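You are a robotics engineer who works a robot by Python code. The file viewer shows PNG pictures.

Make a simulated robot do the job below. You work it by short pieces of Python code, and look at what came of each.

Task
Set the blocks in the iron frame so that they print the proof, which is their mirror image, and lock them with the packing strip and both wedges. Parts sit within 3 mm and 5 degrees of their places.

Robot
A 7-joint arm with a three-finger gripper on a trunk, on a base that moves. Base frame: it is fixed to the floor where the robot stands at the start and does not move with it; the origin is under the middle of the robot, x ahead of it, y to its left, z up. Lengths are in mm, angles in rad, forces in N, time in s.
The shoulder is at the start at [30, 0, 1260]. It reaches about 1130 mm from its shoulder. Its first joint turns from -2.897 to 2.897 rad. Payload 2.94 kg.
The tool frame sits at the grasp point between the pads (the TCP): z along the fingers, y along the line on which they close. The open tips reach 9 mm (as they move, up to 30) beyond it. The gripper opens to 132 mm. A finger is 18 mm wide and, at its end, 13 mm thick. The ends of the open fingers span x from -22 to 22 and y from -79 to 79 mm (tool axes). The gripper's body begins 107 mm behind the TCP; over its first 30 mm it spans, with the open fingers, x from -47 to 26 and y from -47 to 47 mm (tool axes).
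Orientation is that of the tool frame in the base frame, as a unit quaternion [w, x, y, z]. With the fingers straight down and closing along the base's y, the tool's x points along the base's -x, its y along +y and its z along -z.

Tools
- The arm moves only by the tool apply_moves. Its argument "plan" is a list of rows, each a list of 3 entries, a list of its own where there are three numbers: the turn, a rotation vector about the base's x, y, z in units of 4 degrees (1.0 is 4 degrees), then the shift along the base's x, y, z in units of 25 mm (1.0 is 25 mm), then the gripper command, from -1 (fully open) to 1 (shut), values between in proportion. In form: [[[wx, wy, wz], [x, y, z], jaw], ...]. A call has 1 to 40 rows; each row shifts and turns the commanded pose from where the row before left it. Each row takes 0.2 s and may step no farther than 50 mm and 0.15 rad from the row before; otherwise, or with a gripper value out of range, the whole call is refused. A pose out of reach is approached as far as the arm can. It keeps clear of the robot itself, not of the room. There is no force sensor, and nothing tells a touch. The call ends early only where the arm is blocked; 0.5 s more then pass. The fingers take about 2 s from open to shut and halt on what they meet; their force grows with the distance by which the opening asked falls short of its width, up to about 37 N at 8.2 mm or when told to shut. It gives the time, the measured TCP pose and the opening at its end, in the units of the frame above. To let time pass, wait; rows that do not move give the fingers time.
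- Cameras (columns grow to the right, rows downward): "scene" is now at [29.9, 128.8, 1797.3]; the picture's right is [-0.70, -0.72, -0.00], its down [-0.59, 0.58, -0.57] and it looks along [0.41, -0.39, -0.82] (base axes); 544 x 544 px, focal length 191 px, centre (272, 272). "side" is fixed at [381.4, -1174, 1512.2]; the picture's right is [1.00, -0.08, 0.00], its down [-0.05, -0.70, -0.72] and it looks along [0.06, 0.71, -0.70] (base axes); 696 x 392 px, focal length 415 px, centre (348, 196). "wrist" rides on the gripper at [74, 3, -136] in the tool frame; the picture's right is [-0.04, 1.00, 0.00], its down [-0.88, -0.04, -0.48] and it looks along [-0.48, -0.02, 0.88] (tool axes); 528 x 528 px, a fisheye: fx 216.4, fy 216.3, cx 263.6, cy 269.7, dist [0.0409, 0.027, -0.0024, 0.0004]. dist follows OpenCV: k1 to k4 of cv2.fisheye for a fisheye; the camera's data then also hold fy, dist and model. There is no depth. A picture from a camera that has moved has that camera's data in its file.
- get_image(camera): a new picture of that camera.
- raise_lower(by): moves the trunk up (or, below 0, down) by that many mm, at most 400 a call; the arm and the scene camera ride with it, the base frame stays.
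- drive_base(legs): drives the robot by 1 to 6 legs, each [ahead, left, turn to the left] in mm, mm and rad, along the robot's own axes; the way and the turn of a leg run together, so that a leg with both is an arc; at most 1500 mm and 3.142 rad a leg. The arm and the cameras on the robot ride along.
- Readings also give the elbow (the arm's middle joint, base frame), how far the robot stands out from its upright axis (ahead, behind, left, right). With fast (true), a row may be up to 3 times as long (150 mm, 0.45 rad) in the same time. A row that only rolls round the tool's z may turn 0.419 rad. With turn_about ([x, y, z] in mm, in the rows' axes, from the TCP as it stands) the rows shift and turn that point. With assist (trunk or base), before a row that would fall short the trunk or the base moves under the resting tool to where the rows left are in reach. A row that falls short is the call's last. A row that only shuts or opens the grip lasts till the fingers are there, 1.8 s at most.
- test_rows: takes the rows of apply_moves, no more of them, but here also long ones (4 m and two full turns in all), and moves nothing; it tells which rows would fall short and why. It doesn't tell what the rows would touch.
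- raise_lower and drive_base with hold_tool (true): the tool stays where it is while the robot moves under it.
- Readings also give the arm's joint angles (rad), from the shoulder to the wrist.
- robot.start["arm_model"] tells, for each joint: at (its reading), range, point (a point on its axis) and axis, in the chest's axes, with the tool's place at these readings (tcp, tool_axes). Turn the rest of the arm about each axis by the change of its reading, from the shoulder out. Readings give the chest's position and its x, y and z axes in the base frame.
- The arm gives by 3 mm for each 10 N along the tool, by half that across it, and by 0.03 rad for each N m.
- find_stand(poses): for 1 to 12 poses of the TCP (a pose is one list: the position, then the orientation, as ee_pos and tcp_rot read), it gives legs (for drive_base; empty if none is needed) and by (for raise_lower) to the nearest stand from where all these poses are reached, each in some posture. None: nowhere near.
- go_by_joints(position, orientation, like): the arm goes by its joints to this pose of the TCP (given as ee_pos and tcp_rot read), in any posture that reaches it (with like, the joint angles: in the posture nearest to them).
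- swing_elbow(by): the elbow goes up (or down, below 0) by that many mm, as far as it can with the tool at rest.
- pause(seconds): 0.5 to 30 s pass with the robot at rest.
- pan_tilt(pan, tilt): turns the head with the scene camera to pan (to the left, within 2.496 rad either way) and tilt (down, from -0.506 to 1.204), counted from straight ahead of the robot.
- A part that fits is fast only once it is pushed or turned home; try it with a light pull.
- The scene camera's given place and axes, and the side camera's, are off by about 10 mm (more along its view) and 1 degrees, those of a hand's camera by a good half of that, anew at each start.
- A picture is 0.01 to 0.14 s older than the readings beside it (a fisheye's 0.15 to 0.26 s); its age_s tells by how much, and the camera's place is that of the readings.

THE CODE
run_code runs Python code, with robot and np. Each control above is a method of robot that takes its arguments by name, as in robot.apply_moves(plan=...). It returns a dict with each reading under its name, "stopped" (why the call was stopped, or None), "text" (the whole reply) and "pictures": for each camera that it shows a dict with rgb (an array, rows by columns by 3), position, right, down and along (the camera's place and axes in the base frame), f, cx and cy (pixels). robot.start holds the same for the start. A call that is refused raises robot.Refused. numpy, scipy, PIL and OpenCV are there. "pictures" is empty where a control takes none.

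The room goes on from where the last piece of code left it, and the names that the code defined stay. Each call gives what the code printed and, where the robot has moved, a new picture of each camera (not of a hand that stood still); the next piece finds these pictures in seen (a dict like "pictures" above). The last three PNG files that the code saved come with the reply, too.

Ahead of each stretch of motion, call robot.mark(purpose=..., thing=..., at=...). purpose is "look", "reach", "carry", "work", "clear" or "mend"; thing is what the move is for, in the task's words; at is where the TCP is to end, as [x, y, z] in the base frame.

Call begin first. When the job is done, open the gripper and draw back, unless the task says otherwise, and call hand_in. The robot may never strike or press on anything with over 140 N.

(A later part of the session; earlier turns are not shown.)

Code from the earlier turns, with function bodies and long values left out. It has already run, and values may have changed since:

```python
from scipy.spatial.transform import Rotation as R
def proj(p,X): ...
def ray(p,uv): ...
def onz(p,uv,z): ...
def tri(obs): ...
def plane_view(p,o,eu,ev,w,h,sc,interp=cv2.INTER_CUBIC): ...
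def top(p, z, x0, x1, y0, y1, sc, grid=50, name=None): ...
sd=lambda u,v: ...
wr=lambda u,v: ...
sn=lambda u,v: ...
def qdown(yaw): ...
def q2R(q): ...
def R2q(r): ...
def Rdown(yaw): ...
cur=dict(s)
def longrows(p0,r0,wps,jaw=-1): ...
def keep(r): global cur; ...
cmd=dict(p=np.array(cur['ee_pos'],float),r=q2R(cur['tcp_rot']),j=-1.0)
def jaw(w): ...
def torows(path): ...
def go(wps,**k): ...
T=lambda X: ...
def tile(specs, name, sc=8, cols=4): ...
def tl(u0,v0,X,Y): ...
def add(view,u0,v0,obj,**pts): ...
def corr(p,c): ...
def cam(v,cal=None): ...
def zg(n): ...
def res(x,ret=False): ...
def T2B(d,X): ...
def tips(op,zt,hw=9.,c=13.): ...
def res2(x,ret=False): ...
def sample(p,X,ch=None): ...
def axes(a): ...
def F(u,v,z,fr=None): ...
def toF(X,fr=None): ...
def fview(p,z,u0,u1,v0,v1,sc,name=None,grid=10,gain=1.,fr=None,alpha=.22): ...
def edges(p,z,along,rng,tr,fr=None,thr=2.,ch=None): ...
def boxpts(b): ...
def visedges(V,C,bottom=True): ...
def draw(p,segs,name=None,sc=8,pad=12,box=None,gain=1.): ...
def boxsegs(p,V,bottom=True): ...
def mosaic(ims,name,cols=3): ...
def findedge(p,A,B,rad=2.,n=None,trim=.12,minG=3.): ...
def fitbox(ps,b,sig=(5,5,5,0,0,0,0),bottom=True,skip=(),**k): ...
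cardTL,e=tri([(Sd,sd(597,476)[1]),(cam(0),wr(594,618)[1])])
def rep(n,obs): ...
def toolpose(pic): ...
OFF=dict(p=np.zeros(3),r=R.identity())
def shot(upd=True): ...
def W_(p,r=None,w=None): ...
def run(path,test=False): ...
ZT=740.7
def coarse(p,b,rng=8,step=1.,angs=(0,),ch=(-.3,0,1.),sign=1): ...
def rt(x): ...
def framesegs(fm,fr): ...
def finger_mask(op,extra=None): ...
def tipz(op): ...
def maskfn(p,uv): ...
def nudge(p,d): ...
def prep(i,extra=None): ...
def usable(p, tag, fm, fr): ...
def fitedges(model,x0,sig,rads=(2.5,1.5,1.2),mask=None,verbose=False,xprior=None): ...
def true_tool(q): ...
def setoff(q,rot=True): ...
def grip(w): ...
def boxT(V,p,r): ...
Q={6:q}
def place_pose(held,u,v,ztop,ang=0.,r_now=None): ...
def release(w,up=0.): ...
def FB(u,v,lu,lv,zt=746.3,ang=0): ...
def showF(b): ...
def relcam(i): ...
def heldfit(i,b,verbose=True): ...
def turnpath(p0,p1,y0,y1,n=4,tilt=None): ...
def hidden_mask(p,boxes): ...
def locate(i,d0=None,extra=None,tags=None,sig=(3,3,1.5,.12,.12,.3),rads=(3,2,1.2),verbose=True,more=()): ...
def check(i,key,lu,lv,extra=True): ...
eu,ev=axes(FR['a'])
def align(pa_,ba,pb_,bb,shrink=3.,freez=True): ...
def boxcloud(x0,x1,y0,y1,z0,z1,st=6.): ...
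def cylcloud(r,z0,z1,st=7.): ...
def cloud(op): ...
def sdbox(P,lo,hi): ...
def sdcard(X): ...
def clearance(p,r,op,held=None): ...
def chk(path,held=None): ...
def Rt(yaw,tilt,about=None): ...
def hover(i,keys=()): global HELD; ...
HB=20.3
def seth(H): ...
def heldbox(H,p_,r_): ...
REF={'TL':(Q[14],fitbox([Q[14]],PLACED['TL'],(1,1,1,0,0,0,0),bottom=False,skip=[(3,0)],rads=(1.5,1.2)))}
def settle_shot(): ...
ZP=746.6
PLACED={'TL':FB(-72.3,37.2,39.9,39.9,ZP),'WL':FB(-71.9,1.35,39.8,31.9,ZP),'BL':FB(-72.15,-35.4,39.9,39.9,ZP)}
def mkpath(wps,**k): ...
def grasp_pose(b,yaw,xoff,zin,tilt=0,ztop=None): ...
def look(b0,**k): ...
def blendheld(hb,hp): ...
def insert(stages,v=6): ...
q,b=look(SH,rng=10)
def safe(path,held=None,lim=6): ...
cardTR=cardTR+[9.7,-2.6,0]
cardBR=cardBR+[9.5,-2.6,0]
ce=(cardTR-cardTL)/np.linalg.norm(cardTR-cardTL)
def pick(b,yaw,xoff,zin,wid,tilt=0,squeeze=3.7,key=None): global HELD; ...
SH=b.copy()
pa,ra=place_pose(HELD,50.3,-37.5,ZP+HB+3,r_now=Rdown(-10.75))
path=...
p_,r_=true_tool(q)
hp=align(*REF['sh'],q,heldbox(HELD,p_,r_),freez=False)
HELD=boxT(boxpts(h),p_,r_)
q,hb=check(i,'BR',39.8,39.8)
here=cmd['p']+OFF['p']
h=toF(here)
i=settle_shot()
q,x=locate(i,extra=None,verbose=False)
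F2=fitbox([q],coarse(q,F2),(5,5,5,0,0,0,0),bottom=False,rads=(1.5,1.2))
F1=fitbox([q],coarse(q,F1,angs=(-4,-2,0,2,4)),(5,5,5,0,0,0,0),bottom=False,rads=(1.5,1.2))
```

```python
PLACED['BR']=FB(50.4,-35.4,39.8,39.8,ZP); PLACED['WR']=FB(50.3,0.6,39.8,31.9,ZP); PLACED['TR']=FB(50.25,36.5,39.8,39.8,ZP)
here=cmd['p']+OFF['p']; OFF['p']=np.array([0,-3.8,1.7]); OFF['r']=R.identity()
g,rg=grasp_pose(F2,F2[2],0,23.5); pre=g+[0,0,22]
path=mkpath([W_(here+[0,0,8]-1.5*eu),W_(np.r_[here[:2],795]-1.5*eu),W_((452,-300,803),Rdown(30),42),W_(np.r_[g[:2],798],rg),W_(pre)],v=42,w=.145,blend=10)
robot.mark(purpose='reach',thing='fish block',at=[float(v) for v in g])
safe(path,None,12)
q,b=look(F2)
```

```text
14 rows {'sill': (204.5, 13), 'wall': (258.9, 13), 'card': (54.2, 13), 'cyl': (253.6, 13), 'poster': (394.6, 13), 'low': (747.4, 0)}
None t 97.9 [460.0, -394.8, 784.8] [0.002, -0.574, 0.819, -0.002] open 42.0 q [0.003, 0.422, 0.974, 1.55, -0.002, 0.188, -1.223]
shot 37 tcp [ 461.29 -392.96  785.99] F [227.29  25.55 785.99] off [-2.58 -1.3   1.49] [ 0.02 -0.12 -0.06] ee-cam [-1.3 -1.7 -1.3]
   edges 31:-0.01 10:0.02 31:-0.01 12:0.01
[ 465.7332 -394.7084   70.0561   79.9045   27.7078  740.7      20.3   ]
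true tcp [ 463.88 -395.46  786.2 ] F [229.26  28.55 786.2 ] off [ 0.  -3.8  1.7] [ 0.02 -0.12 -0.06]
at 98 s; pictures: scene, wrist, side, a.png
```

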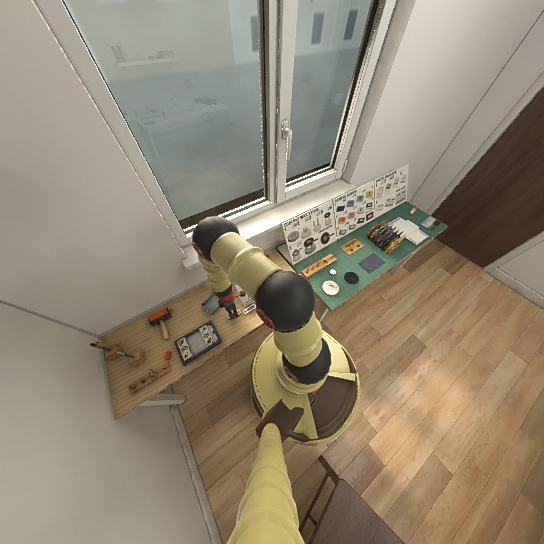

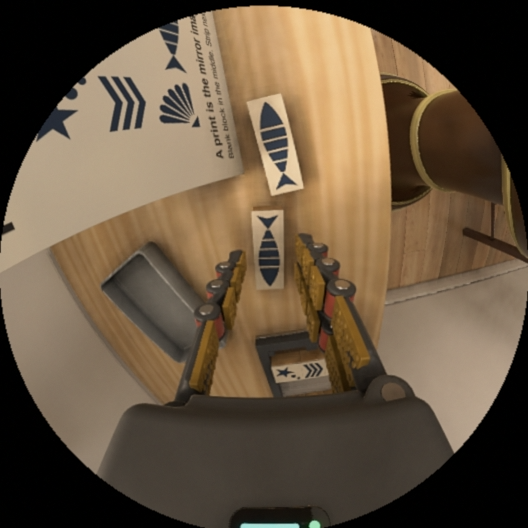

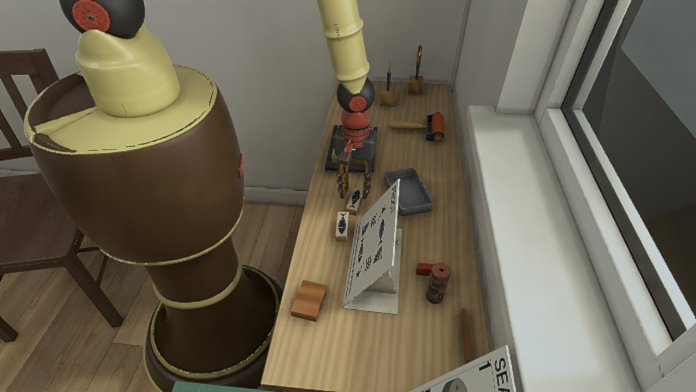

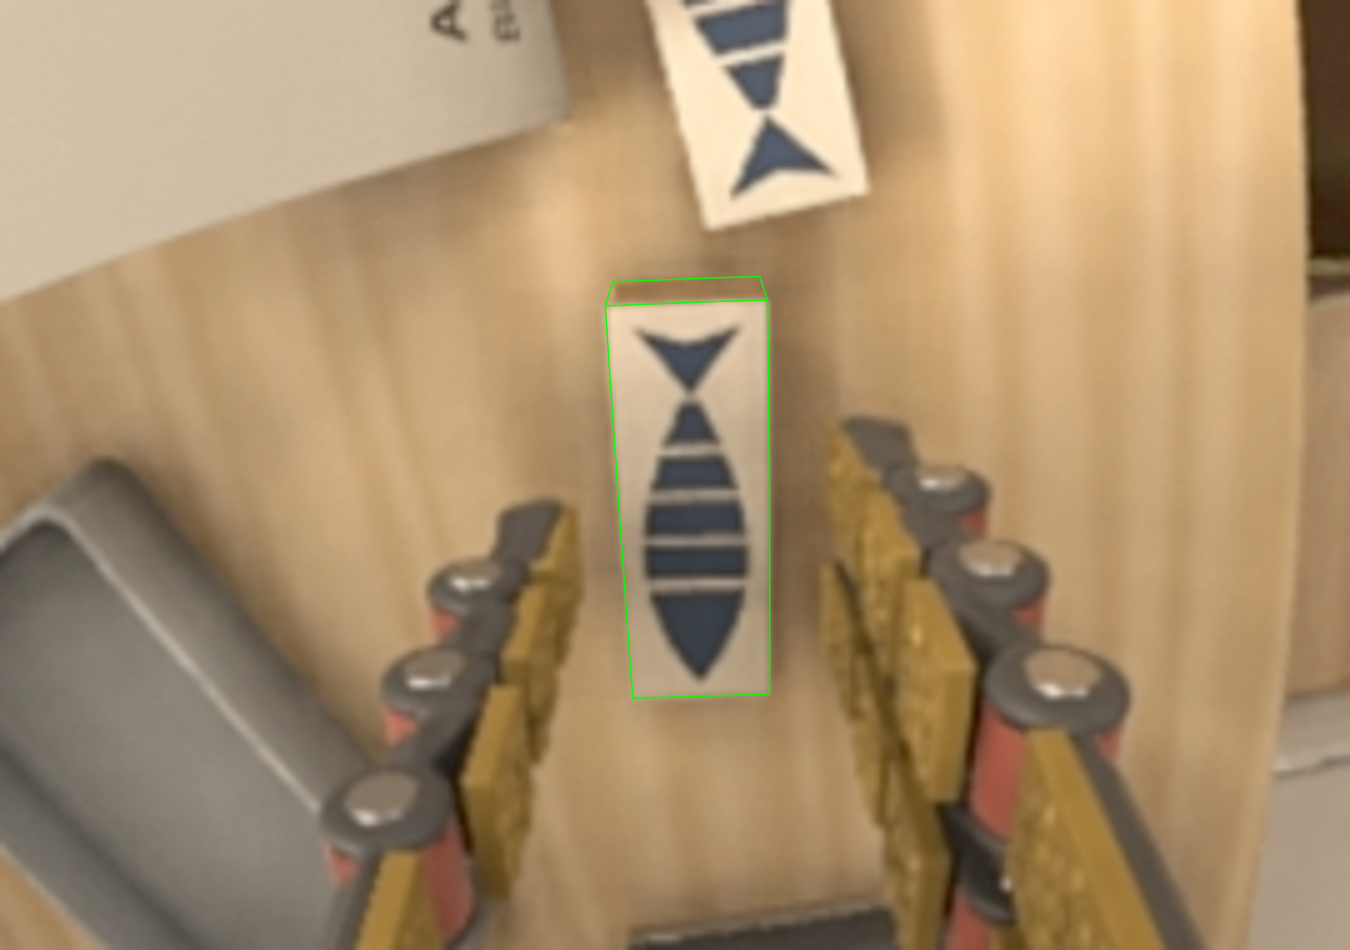

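```python
F2=b.copy(); F2[3:5]=79.8,27.8; REF['f2']=(q,F2.copy())
F1=fitbox([q],coarse(q,F1),(5,5,5,0,0,0,0),bottom=False,rads=(1.5,1.2)); print(F1)
here=pick(F2,F2[2],0,23.3,27.7)
OFF['p']=np.array([-.6,-3.8,1.6]); OFF['r']=R.identity()
pa,ra=place_pose(HELD,-10.8,-41,ZP+HB+3,r_now=Rdown(79.25))
path=mkpath([W_(np.r_[here[:2],806]),W_(np.r_[pa[:2],810],ra),W_(pa)],v=42,blend=16)
robot.mark(purpose='carry',thing='fish block',at=[float(v) for v in pa-[0,0,HB+3]])
safe(path,HELD,8)
i=settle_shot(); q,hb=hover(i,['BR','WR','BL'])
p_,r_=true_tool(q)
hp=align(*REF['f2'],q,heldbox(HELD,p_,r_),freez=False); print('held by pattern',showF(hp))
print('BR',showF(align(*REF['sh'],q,PLACED['BR'],freez=False)))
```

```text
[ 424.8384 -479.9949   82.1332   79.8      27.8     740.7      20.3   ]
3 rows {'sill': (204.0, 0), 'wall': (257.2, 1), 'card': (53.8, 2), 'cyl': (245.1, 2), 'poster': (394.7, 0), 'low': (734.0, 2)}
None t 99.2 [463.5, -392.4, 763.3] [-0.002, -0.573, 0.819, 0.0] open 42.0 q [0.0, 0.48, 0.979, 1.506, -0.009, 0.173, -1.213]
None t 100.5 [464.0, -392.4, 763.3] [-0.002, -0.573, 0.819, -0.001] open 27.7 q [-0.002, 0.482, 0.977, 1.504, -0.019, 0.176, -1.203]
shot 38 tcp [ 464.7  -393.88  763.52] F [227.56  29.06 763.52] off [-1.04 -2.97  1.22] [-0.2   0.12 -0.08] ee-cam [-0.7  1.5 -0.2]
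   edges 34:0.07 12:0.22 34:-0.00 14:0.03
in hand [ 0.71 -0.2  23.3 ] yaw -179.75
11 rows {'sill': (202.9, 1), 'wall': (257.3, 0), 'card': (29.2, 0), 'cyl': (247.6, 0), 'poster': (395.2, 0), 'low': (727.2, 0)}
None t 103.2 [438.3, -143.8, 793.3] [-0.002, -0.639, 0.769, -0.003] open 27.7 q [-0.534, 0.483, 0.906, 1.47, -0.014, 0.281, -0.838]
shot 39 tcp [ 439.75 -142.91  791.87] F [-14.35 -42.26 791.87] off [-1.19 -0.92  0.27] [-0.07 -0.13 -0.04] ee-cam [-1.3 -1.   1.1]
  nudge [ 0.83 -2.29  1.04 -0.05 -0.05  0.06]
true tcp [ 440.61 -145.31  792.86] F [-12.16 -40.97 792.86] off [-0.33 -3.32  1.26] [-0.12 -0.18  0.02]
   edges 19:0.01 16:0.54 18:-0.00 18:0.11
  BR u 50.52 v -35.04 ang -0.18 lu 39.80 lv 39.80 z 746.60 | was u 50.40 v -35.40 ang 0.00 lu 39.80 lv 39.80 z 746.60
   edges 15:0.10 15:0.16 14:0.10 17:0.17
  WR u 50.33 v 0.20 ang -0.53 lu 39.80 lv 31.90 z 746.60 | was u 50.30 v 0.60 ang 0.00 lu 39.80 lv 31.90 z 746.60
   edges - - 13:-0.01 6:0.02
  BL u -72.08 v -35.11 ang 0.55 lu 39.90 lv 39.90 z 746.60 | was u -72.15 v -35.40 ang 0.00 lu 39.90 lv 39.90 z 746.60
   edges 34:0.20 4:-0.32 34:0.07 14:-0.06
  held u -11.05 v -40.78 ang 90.11 lu 27.80 lv 79.80 z 769.56 | predicted u -11.29 v -40.75 ang 90.02 lu 27.80 lv 79.80 z 769.56
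  tilt of held [ 0.11 -0.01 -0.11  0.01]
held by pattern u -11.41 v -40.84 ang 90.14 lu 27.80 lv 79.80 z 769.56
BR u 50.34 v -35.12 ang 0.23 lu 39.80 lv 39.80 z 746.60
at 104 s; pictures: scene, wrist, side, a.png
```

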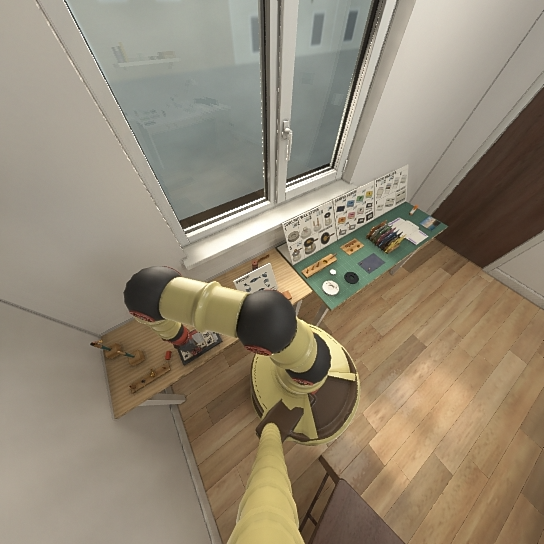

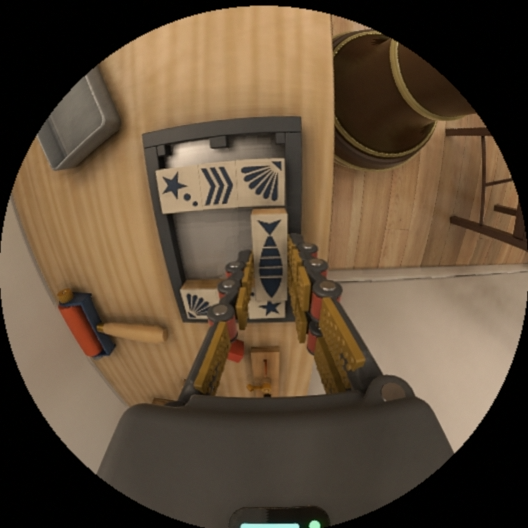

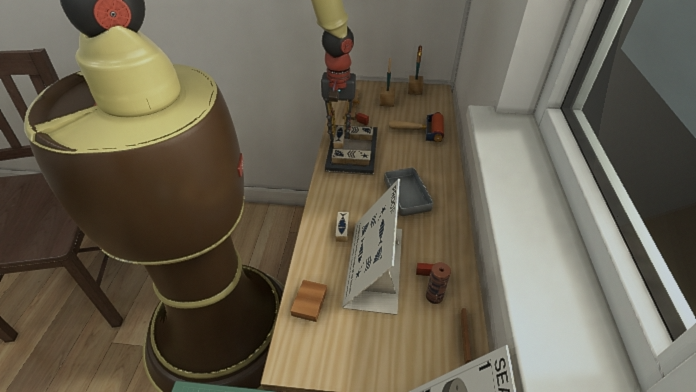

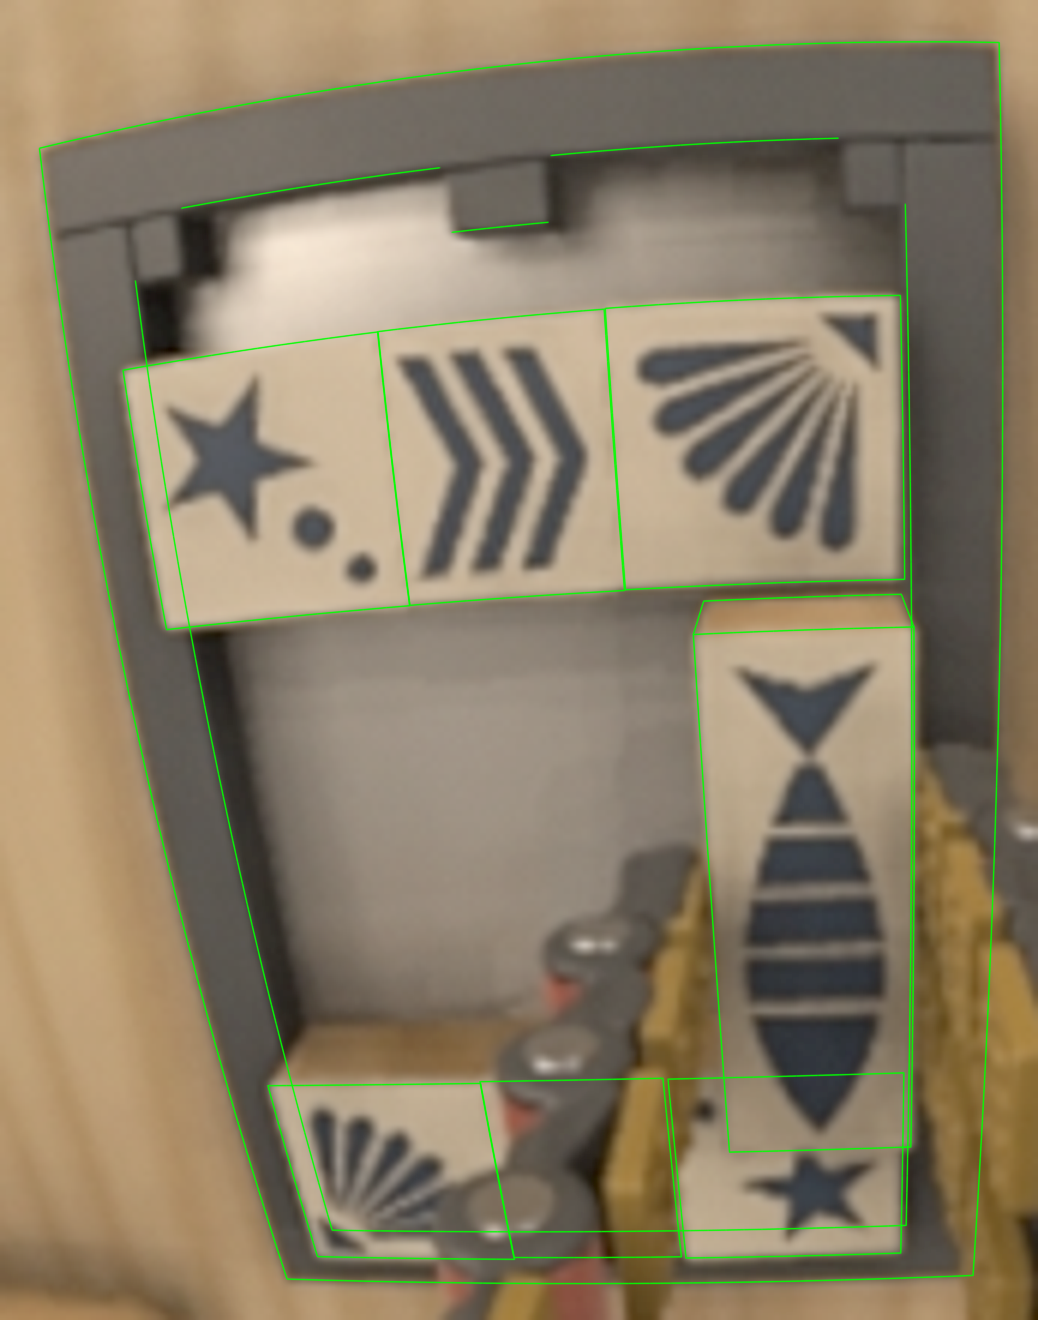

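```python
HELD=boxT(boxpts(blendheld(hb,hp)),p_,r_)
insert([(-10.8,-41.0,ZP+HB),(-10.8,-41.2,ZP+9),(-10.8,-42.6,ZP+3),(-10.8,-42.7,ZP-.1)],v=5.5)
i=settle_shot(); q,hb=check(i,'Fn',79.8,27.8)
draw(q,boxsegs(q,boxpts(hb),False),'a.png',sc=6,box=(190,170,345,340),gain=1.4)
```

```text
None t 105.2 [436.6, -144.0, 768.9] [-0.002, -0.64, 0.769, -0.002] open 27.7 q [-0.534, 0.534, 0.915, 1.436, -0.009, 0.255, -0.843]
shot 40 tcp [ 438.01 -144.53  769.95] F [-12.44 -43.66 769.95] off [-0.99 -2.47  1.41] [ 0.01 -0.06  0.05] ee-cam [-1.4  0.5 -1.1]
  nudge [ 0.9  -0.8   0.26 -0.13 -0.07  0.03]
  tcp F [-11.54 -42.44 770.05] extra off [ 0.38 -0.27  0.25] [-0.    0.04  0.07]
  held u -10.76 v -42.26 ang 90.01 lu 27.80 lv 79.80 z 746.75 | predicted u -10.61 v -42.29 ang 90.07 lu 27.80 lv 79.80 z 746.75
at 106 s; pictures: scene, wrist, side, a.png
```

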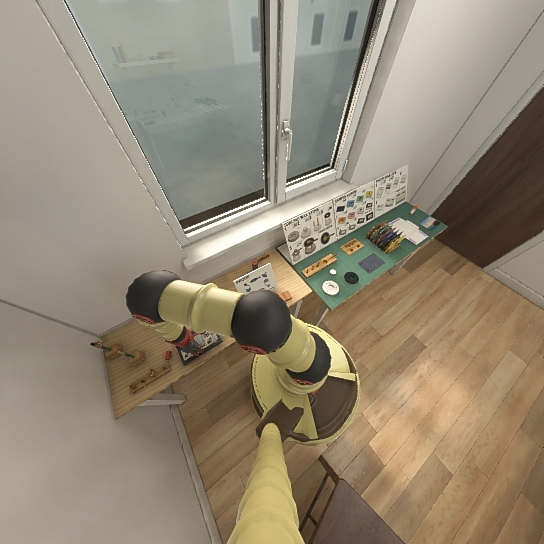

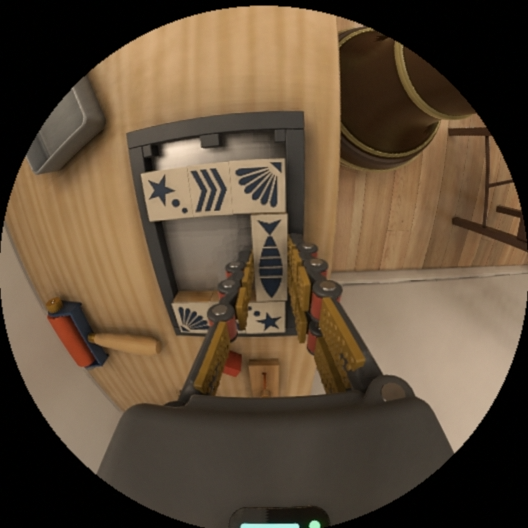

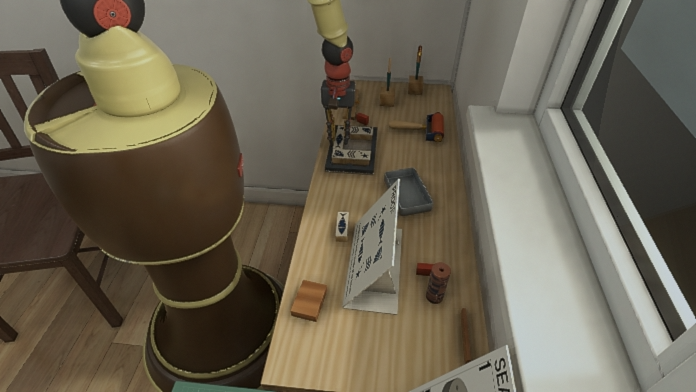

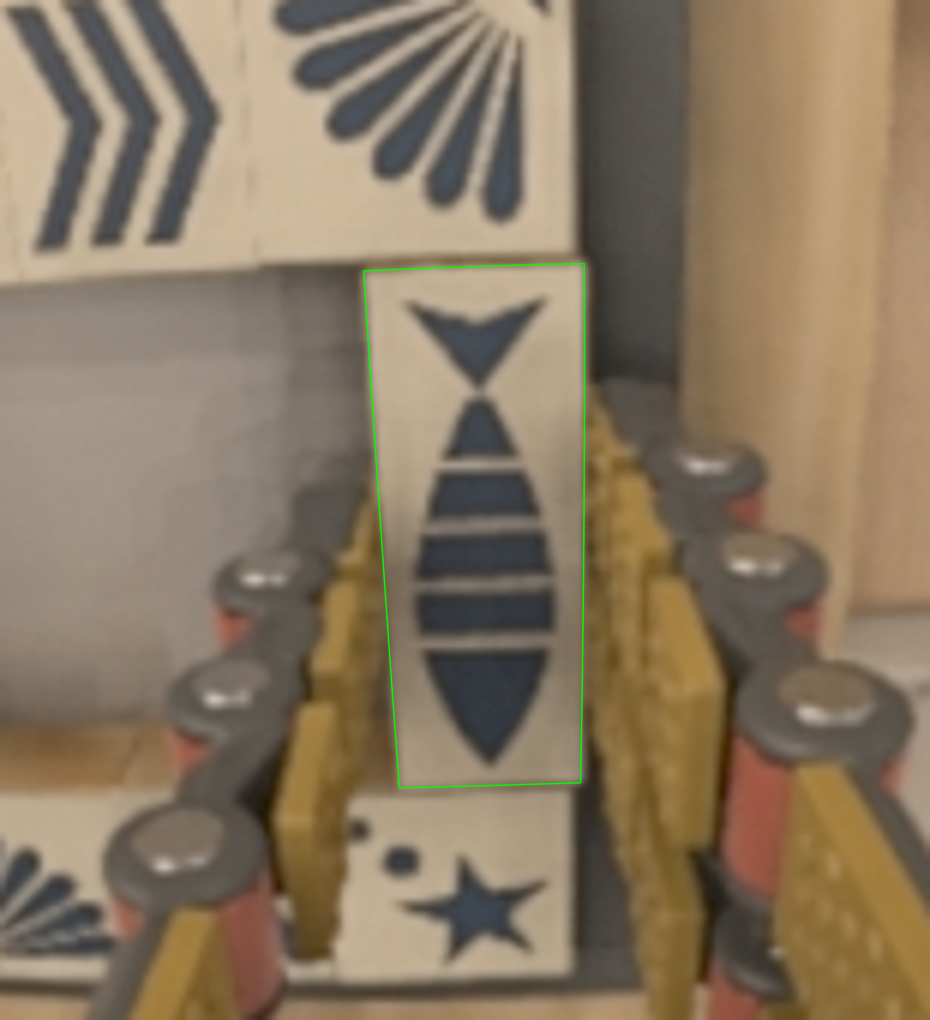

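```python
PLACED['Fn']=FB(-10.7,-42.3,79.8,27.8,ZP)
robot.mark(purpose='clear',thing='fish block',at=[float(v) for v in F(-11,-42,800)])
release(39)
here=cmd['p']+OFF['p']; OFF['p']=np.array([-1,-3.8,1.6]); OFF['r']=R.identity()
F1=np.array([424.,-480.4,82.1,79.8,27.8,ZT,HB])
g,rg=grasp_pose(F1,F1[2],4,23.3); pre=g+[0,0,22]
print(clearance(g,rg,39))
path=mkpath([W_(np.r_[here[:2],802]),W_(np.r_[g[:2],800],rg),W_(pre)],v=44,blend=16)
robot.mark(purpose='reach',thing='fish block',at=[float(v) for v in g])
safe(path,None,10)
q,b=look(F1)
```

```text
None t 106.4 [436.9, -143.7, 769.1] [-0.003, -0.639, 0.77, 0.0] open 38.8 q [-0.534, 0.536, 0.913, 1.435, -0.003, 0.258, -0.848]
{'sill': np.float64(232.06841191791906), 'wall': np.float64(284.7493166333072), 'card': np.float64(5.767591271578908), 'cyl': np.float64(206.88790628594109), 'poster': np.float64(316.6546261136463), 'low': np.float64(734.0346229914908)}
12 rows {'sill': (230.3, 10), 'wall': (284.7, 11), 'card': (16.6, 11), 'cyl': (216.2, 11), 'poster': (316.7, 11), 'low': (747.6, 0)}
None t 109.2 [423.7, -474.8, 784.6] [-0.002, -0.656, 0.755, 0.001] open 39.4 q [0.201, 0.401, 0.977, 1.627, -0.007, 0.136, -1.625]
shot 41 tcp [ 422.97 -475.47  785.9 ] F [315.5    3.28 785.9 ] off [-2.58 -2.83  1.5 ] [-0.2   0.17 -0.07] ee-cam [ 0.7  0.4 -1.3]
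   edges 32:0.02 11:-0.00 32:0.01 13:0.00
[ 423.3907 -479.9705   82.1292   79.6195   27.8774  740.7      20.3   ]
true tcp [ 424.55 -476.44  786.  ] F [316.15   5.02 786.  ] off [-1.  -3.8  1.6] [-0.2   0.17 -0.07]
at 110 s; pictures: scene, wrist, side, a.png
```

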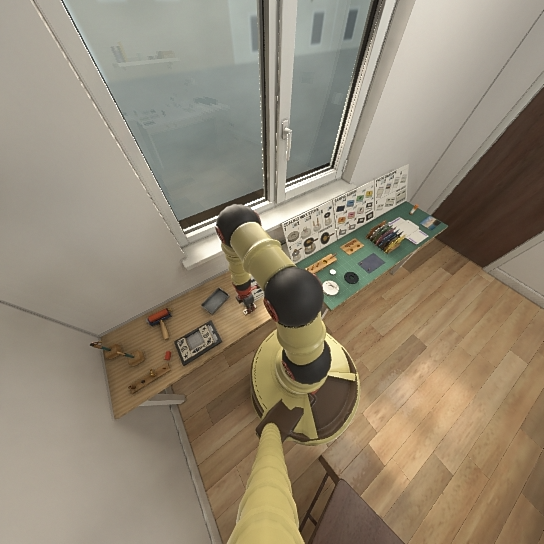

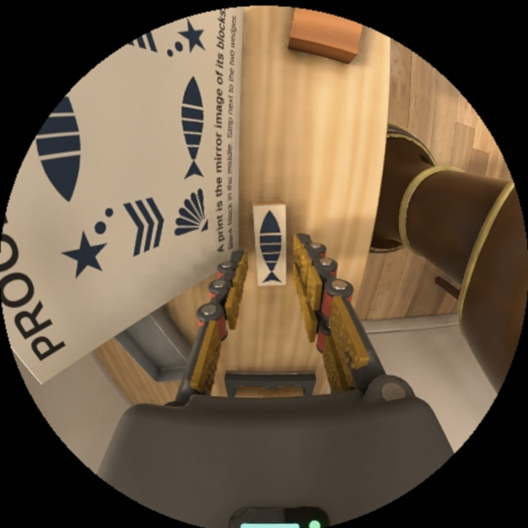

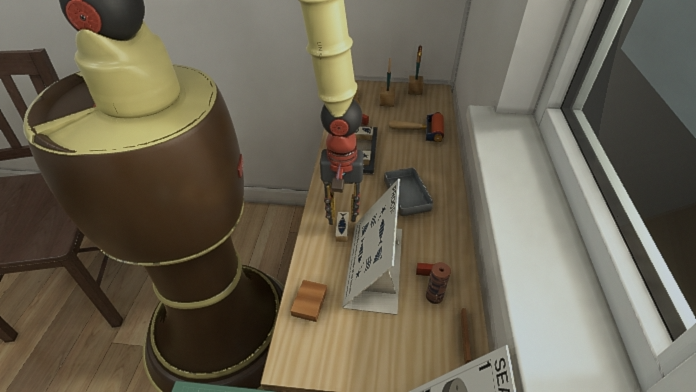

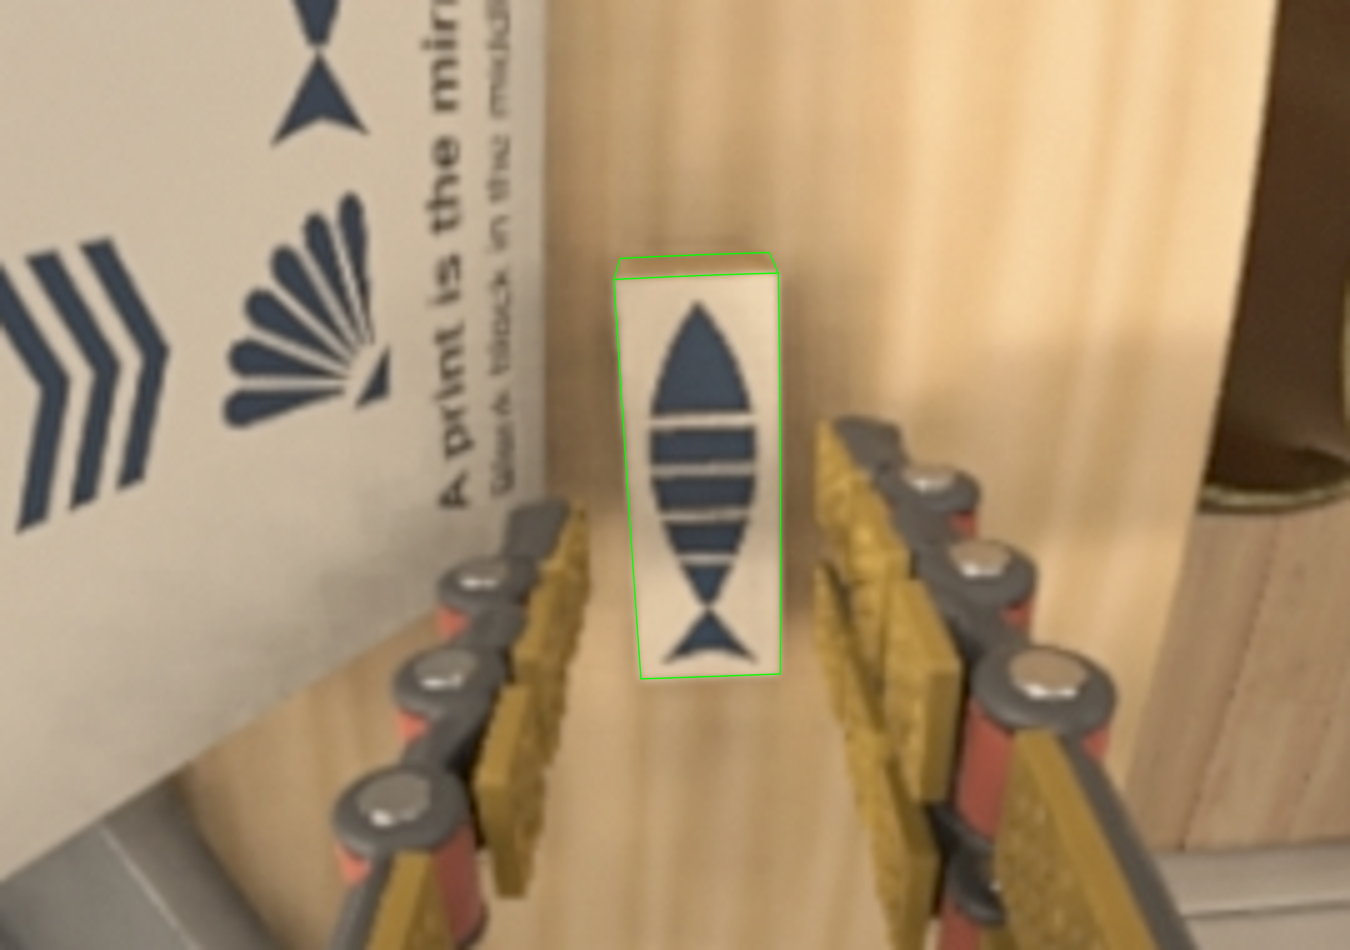

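```python
F1=b.copy(); F1[3:5]=79.8,27.8; REF['f1']=(q,F1.copy())
g,rg=grasp_pose(F1,F1[2],4,23.3)
foot=onz(q,np.array([239.,245.]),721.); ft=rg.inv().apply(foot-g); print('card foot in tool axes',ft, 'finger back at',-39.4/2-13)
assert ft[1]<-34
here=pick(F1,F1[2],4,23.3,27.7)
OFF['p']=np.array([-.3,-3.8,1.4]); OFF['r']=R.identity()
pa,ra=place_pose(HELD,-10.8,41,ZP+HB+3,r_now=Rdown(79.25))
path=mkpath([W_(np.r_[here[:2],806]),W_((440,-390,812)),W_(np.r_[pa[:2],810],ra),W_(pa)],v=42,blend=16)
robot.mark(purpose='carry',thing='fish block',at=[float(v) for v in pa-[0,0,HB+3]])
safe(path,HELD,6)
i=settle_shot(); q,hb=hover(i,['TR','TL','Fn'])
p_,r_=true_tool(q)
hp=align(*REF['f1'],q,heldbox(HELD,p_,r_),freez=False); print('held by pattern',showF(hp))
print('TR',showF(align(*REF['s1'],q,PLACED['TR'],freez=False)))
```

```text
card foot in tool axes [  0.3698 -31.4058  43.    ] finger back at -32.7
Traceback (most recent call last):
  File "code56", line 5, in <module>
    assert ft[1]<-34
           ^^^^^^^^^
AssertionError
at 110 s; pictures: none, as the robot has not moved
```

```python
here=pick(F1,F1[2],4,23.3,27.7)
OFF['p']=np.array([-.3,-3.8,1.4]); OFF['r']=R.identity()
pa,ra=place_pose(HELD,-10.8,41,ZP+HB+3,r_now=Rdown(79.25))
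path=mkpath([W_(np.r_[here[:2],806]),W_((440,-390,812)),W_(np.r_[pa[:2],810],ra),W_(pa)],v=42,blend=16)
robot.mark(purpose='carry',thing='fish block',at=[float(v) for v in pa-[0,0,HB+3]])
safe(path,HELD,6)
i=settle_shot(); q,hb=hover(i,['TR','TL','Fn'])
p_,r_=true_tool(q)
hp=align(*REF['f1'],q,heldbox(HELD,p_,r_),freez=False); print('held by pattern',showF(hp))
print('TR',showF(align(*REF['s1'],q,PLACED['TR'],freez=False)))
```

```text
3 rows {'sill': (230.5, 0), 'wall': (284.7, 0), 'card': (6.4, 2), 'cyl': (207.5, 2), 'poster': (317.1, 0), 'low': (734.0, 2)}
None t 110.6 [422.7, -474.3, 763.9] [0.001, -0.656, 0.755, 0.001] open 39.4 q [0.202, 0.45, 0.991, 1.59, 0.047, 0.105, -1.681]
None t 112.5 [422.8, -474.2, 763.6] [0.001, -0.656, 0.755, 0.002] open 27.5 q [0.201, 0.454, 0.99, 1.588, 0.037, 0.106, -1.669]
shot 42 tcp [ 422.63 -473.81  763.98] F [313.93   2.64 763.98] off [-2.31 -1.6   1.58] [-0.05  0.29 -0.19] ee-cam [ 0.2 -0.4 -0.4]
   edges 35:0.01 12:0.01 35:0.01 14:-0.01
in hand [ 4.45 -0.2  23.29] yaw 179.99
13 rows {'sill': (210.3, 8), 'wall': (249.8, 12), 'card': (15.9, 0), 'cyl': (209.7, 0), 'poster': (316.5, 0), 'low': (727.3, 0)}
None t 115.6 [518.9, -156.1, 791.8] [-0.002, -0.638, 0.77, 0.002] open 27.5 q [-0.438, 0.63, 0.794, 1.333, 0.012, 0.38, -0.956]
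shot 43 tcp [ 519.53 -155.4   792.9 ] F [-16.96  38.45 792.9 ] off [-2.34 -1.62  1.1 ] [-0.02  0.21  0.16] ee-cam [-0.2 -0.6 -1.1]
  nudge [ 2.22 -1.56  0.5  -0.11  0.08 -0.09]
true tcp [ 521.7  -157.24  793.24] F [-15.56  40.92 793.24] off [-0.18 -3.45  1.44] [-0.12  0.29  0.06]
   edges 19:0.01 18:0.05 7:-0.00 10:0.55
  TR u 50.31 v 36.76 ang -0.30 lu 39.80 lv 39.80 z 746.60 | was u 50.25 v 36.50 ang 0.00 lu 39.80 lv 39.80 z 746.60
   edges - 7:-0.01 13:0.02 -
  TL u -72.84 v 37.35 ang 0.67 lu 39.90 lv 39.90 z 746.60 | was u -72.30 v 37.20 ang 0.00 lu 39.90 lv 39.90 z 746.60
   edges 11:0.10 25:-0.11 2:0.24 30:-0.10
  Fn u -10.87 v -42.05 ang -0.00 lu 79.80 lv 27.80 z 746.60 | was u -10.70 v -42.30 ang 0.00 lu 79.80 lv 27.80 z 746.60
   edges 35:0.10 12:-0.09 34:0.09 14:-0.11
  held u -11.13 v 40.91 ang 90.28 lu 27.80 lv 79.80 z 769.95 | predicted u -11.09 v 40.96 ang 90.06 lu 27.80 lv 79.80 z 769.95
  tilt of held [ 0.06 -0.18 -0.06  0.18]
held by pattern u -11.10 v 40.84 ang 90.03 lu 27.80 lv 79.80 z 769.95
TR u 50.20 v 36.35 ang -0.06 lu 39.80 lv 39.80 z 746.60
at 116 s; pictures: scene, wrist, side, a.png
```

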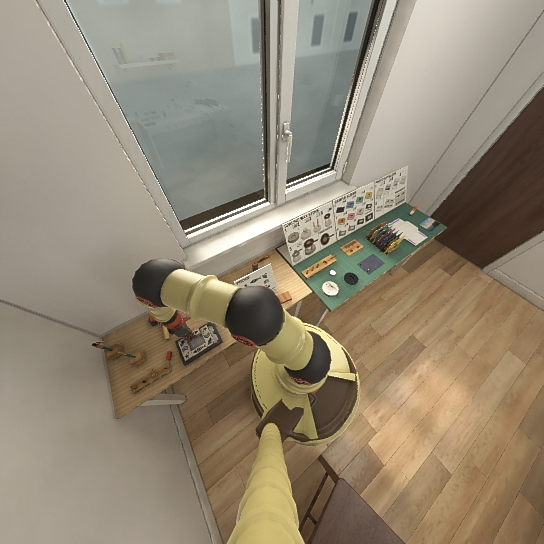

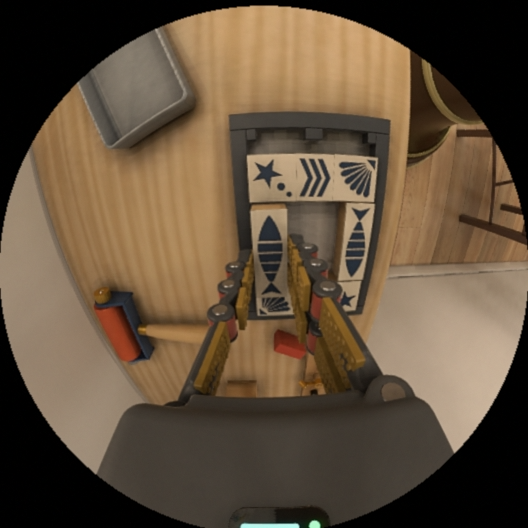

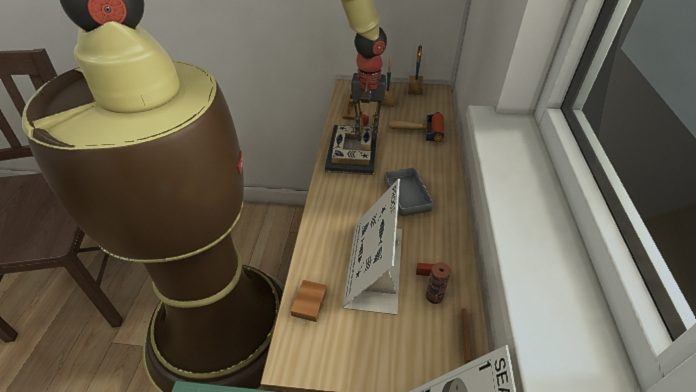

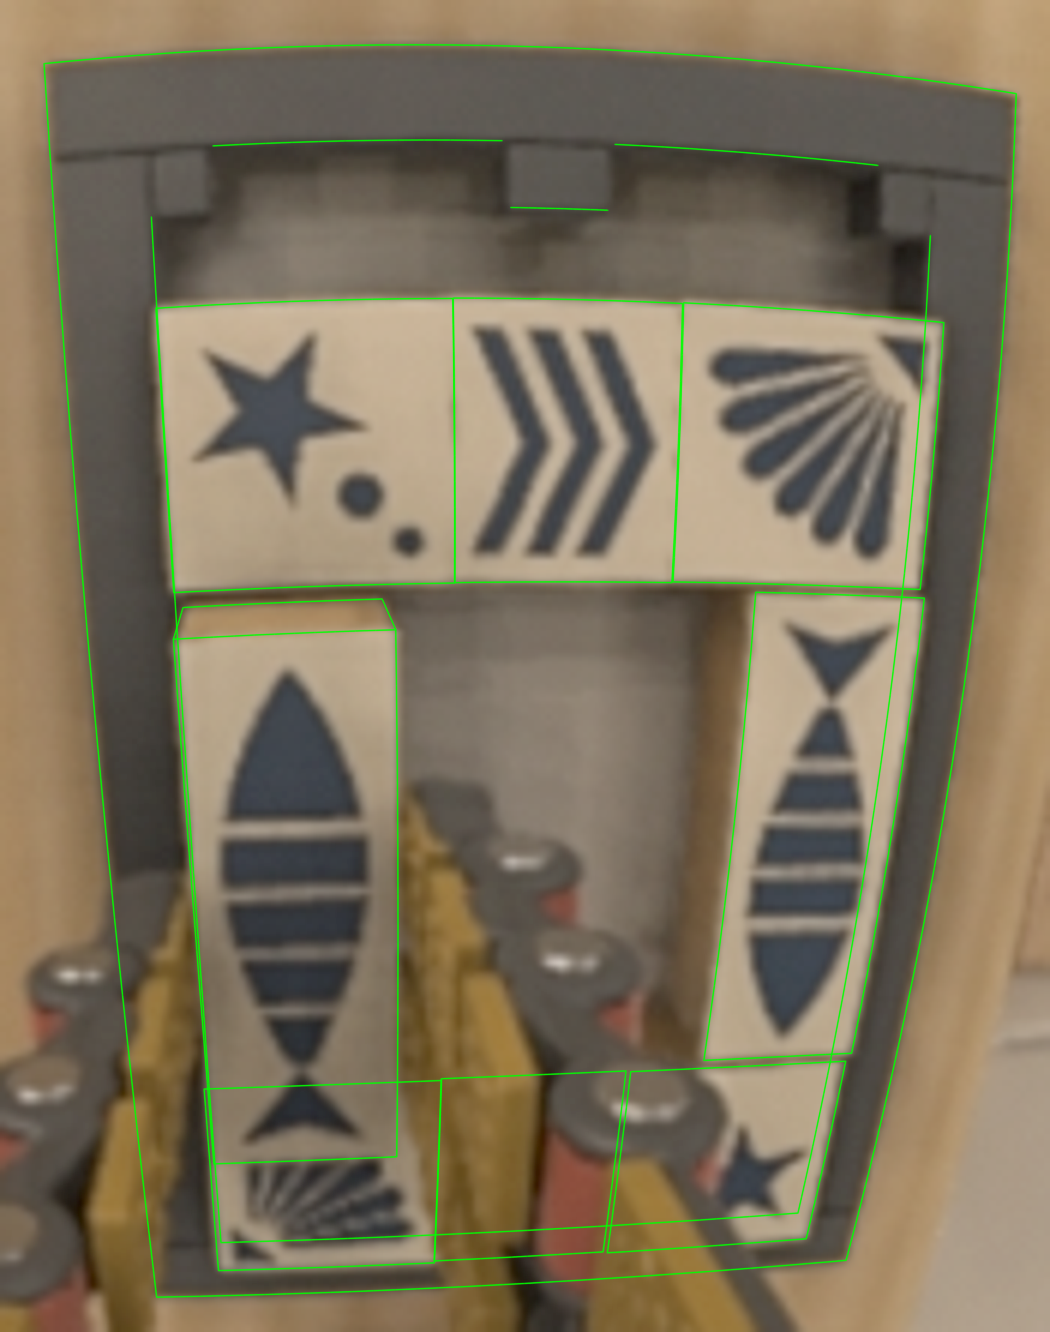

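```python
HELD=boxT(boxpts(blendheld(hb,hp)),p_,r_)
insert([(-11.0,41.0,ZP+HB),(-11.0,41.2,ZP+9),(-11.0,43.0,ZP+3),(-11.0,43.1,ZP-.1)],v=5.5)
i=settle_shot(); q,hb=check(i,'Ff',79.8,27.8)
draw(q,boxsegs(q,boxpts(hb),False),'a.png',sc=6,box=(220,170,385,340),gain=1.4)
for k in (27,32,41):
    qq=Q[k]; BK=np.array([337.,-682.5,70.1,78.7,54.7,ZT,HB])
    bb=fitbox([qq],coarse(qq,BK,ch=(1,0,-1.6),rng=6),(5,5,5,2,2,0,0),bottom=False,rads=(2,1.2),verbose=True); print(k,bb)
```

```text
None t 117.5 [522.0, -155.3, 769.2] [-0.002, -0.638, 0.77, 0.002] open 27.5 q [-0.436, 0.684, 0.796, 1.295, 0.012, 0.367, -0.958]
shot 44 tcp [ 521.77 -154.81  769.56] F [-17.97  40.54 769.56] off [-2.28 -0.49  1.21] [-0.13  0.19  0.16] ee-cam [ 0.1 -0.5 -0.4]
  nudge [ 2.01 -2.34  0.98 -0.13  0.06  0.03]
  tcp F [-15.72  42.84 770.35] extra off [-0.26  0.32  0.56] [-0.13 -0.04  0.12]
  held u -11.15 v 42.87 ang 90.07 lu 27.80 lv 79.80 z 747.07 | predicted u -11.22 v 42.82 ang 90.12 lu 27.80 lv 79.80 z 747.07
   edges 18:0.00 18:-0.00 19:-0.00 17:0.08
27 [ 337.798  -681.3715   70.301    78.2968   54.2904  740.7      20.3   ]
   edges 37:-0.02 25:0.03 35:-0.07 22:0.04
32 [ 338.7211 -685.3552   69.7486   79.0025   55.0453  740.7      20.3   ]
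   edges 15:-0.01 17:0.02 18:0.13 -
41 [ 340.6046 -675.6535   70.5545   78.7791   54.5342  740.7      20.3   ]
at 118 s; pictures: scene, wrist, side, a.png
```

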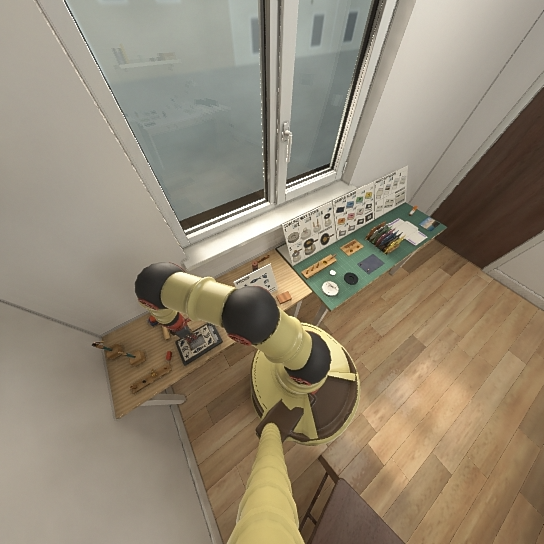

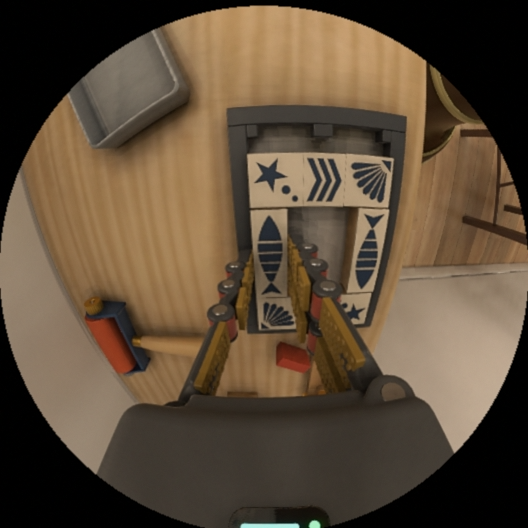

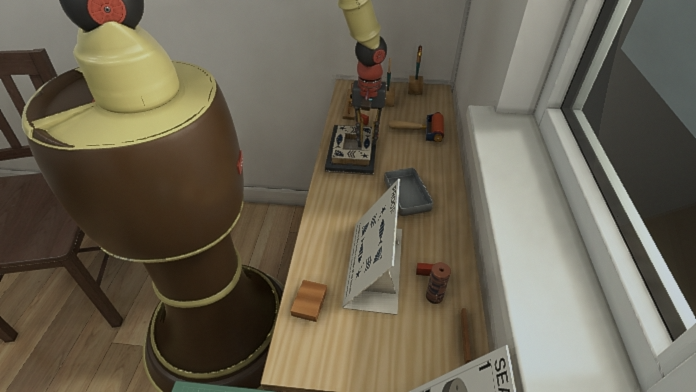

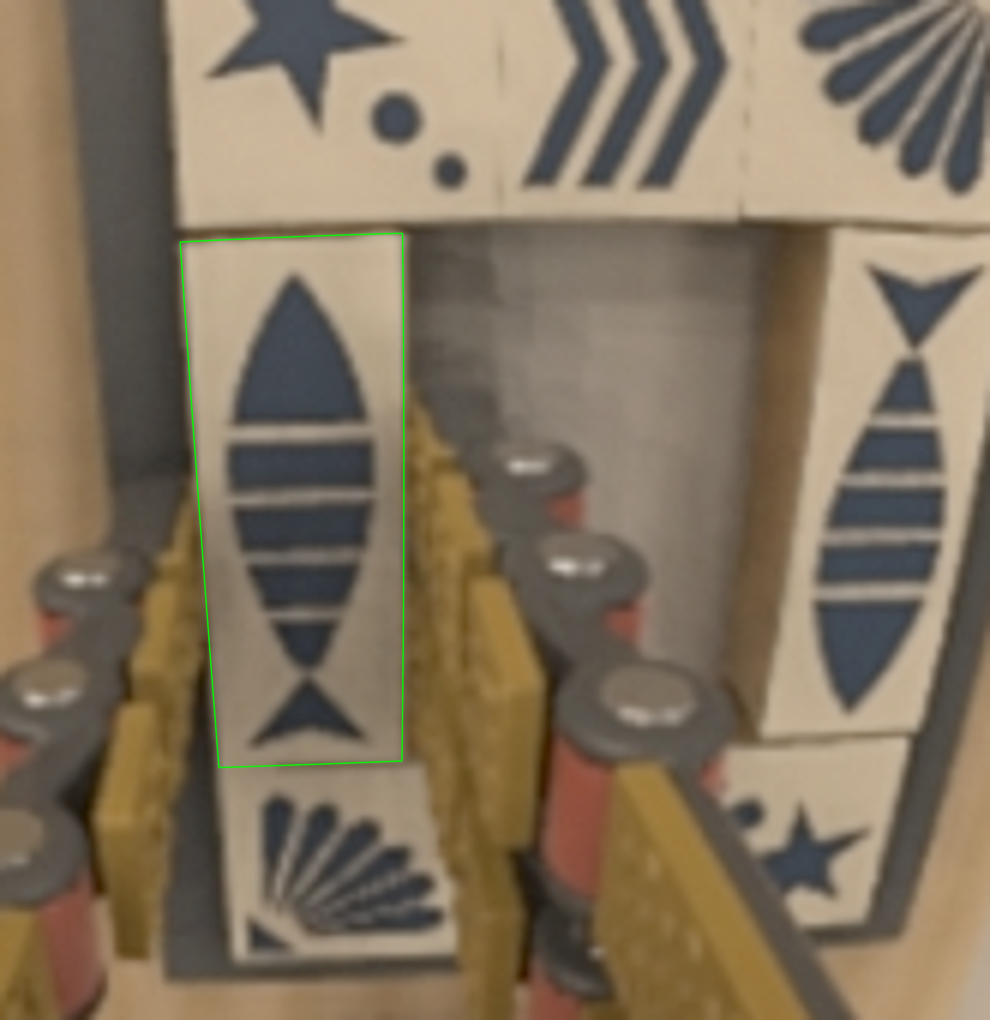

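```python
PLACED['Ff']=FB(-11.15,42.85,79.8,27.8,ZP); PLACED['Fn']=FB(-10.8,-42.2,79.8,27.8,ZP)
robot.mark(purpose='clear',thing='fish block',at=[float(v) for v in F(-15,43,800)])
release(39,.4)
i=shot(upd=False); q,x=locate(i,verbose=False); q['mask']=None
print('Ff',showF(align(*REF['f1'],q,FB(-11.15,42.85,27.8,79.8,ZP,90),freez=False)),'Fn',showF(align(*REF['f2'],q,FB(-10.8,-42.2,27.8,79.8,ZP,90),freez=False)))
here=cmd['p']+OFF['p']; OFF['p']=np.array([-.5,-3.5,1.6]); OFF['r']=R.identity()
BK=np.array([338.,-683,70.1,78.8,54.8,ZT,HB])
g,rg=grasp_pose(BK,BK[2],0,25.5); pre=g+[0,0,22]
path=mkpath([W_(np.r_[here[:2],804]),W_((425,-400,812),Rdown(76),70),W_((358,-570,810),Rdown(72)),W_(np.r_[g[:2],803],rg),W_(pre)],v=46,blend=18)
robot.mark(purpose='reach',thing='blank block',at=[float(v) for v in g])
safe(path,None,12)
q,b=look(BK,ch=(1,0,-1.6))
b2=fitbox([q,Q[27],Q[32]],b,(5,5,5,2,2,4,0),bottom=False,rads=(3,2,1.2),verbose=True); print('stereo',b2)
b3=fitbox([q],b,(5,5,5,2,2,0,4),rads=(2,1.2),verbose=True); print('height',b3)
```

```text
None t 119.4 [522.4, -155.1, 769.5] [-0.001, -0.635, 0.773, 0.0] open 39.2 q [-0.436, 0.684, 0.796, 1.295, 0.007, 0.365, -0.944]
shot 45 tcp [ 523.52 -155.76  770.22] F [-17.35  42.43 770.22] off [-0.53 -1.45  1.47] [-0.18  0.13 -0.32] ee-cam [-1.1  0.7 -0.7]
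  nudge [ 0.8  -1.03  0.84 -0.14  0.09 -0.02]
Ff u -11.31 v 42.41 ang 89.51 lu 27.80 lv 79.80 z 746.60 Fn u -10.69 v -42.46 ang 90.15 lu 27.80 lv 79.80 z 746.60
17 rows {'sill': (207.3, 3), 'wall': (236.6, 1), 'card': (38.3, 8), 'cyl': (188.4, 13), 'poster': (200.1, 16), 'low': (747.8, 0)}
None t 123.9 [335.2, -681.1, 787.7] [0.0, -0.574, 0.819, -0.001] open 70.0 q [0.735, 0.457, 0.929, 1.611, -0.005, 0.14, -1.951]
shot 46 tcp [ 336.73 -681.74  789.2 ] F [534.24 -42.97 789.2 ] off [-1.77 -2.24  2.6 ] [-0.13  0.1  -0.06] ee-cam [-1.4  0.5 -1.6]
   edges 30:0.01 21:-0.00 31:0.00 25:-0.00
[ 338.4834 -683.7061   70.295    78.6965   54.4867  740.7      20.3   ]
true tcp [ 338.  -683.   788.2] F [535.23 -41.49 788.2 ] off [-0.5 -3.5  1.6] [-0.13  0.1  -0.06]
   edges 30:0.06 - 30:0.01 25:0.29 18:0.10 18:-0.15 18:0.04 17:-0.52 36:-0.19 25:0.10 35:-0.48 14:-0.81
stereo [ 338.4515 -683.9388   70.0655   77.7827   55.1651  738.4986   20.3   ]
   edges 29:-0.22 21:-0.00 30:-0.01 25:-0.09 2:-0.16 22:-0.00 1:0.11
height [ 338.4071 -683.6486   70.0545   78.6182   54.1619  740.7      21.9531]
at 124 s; pictures: scene, wrist, side, a.png
```

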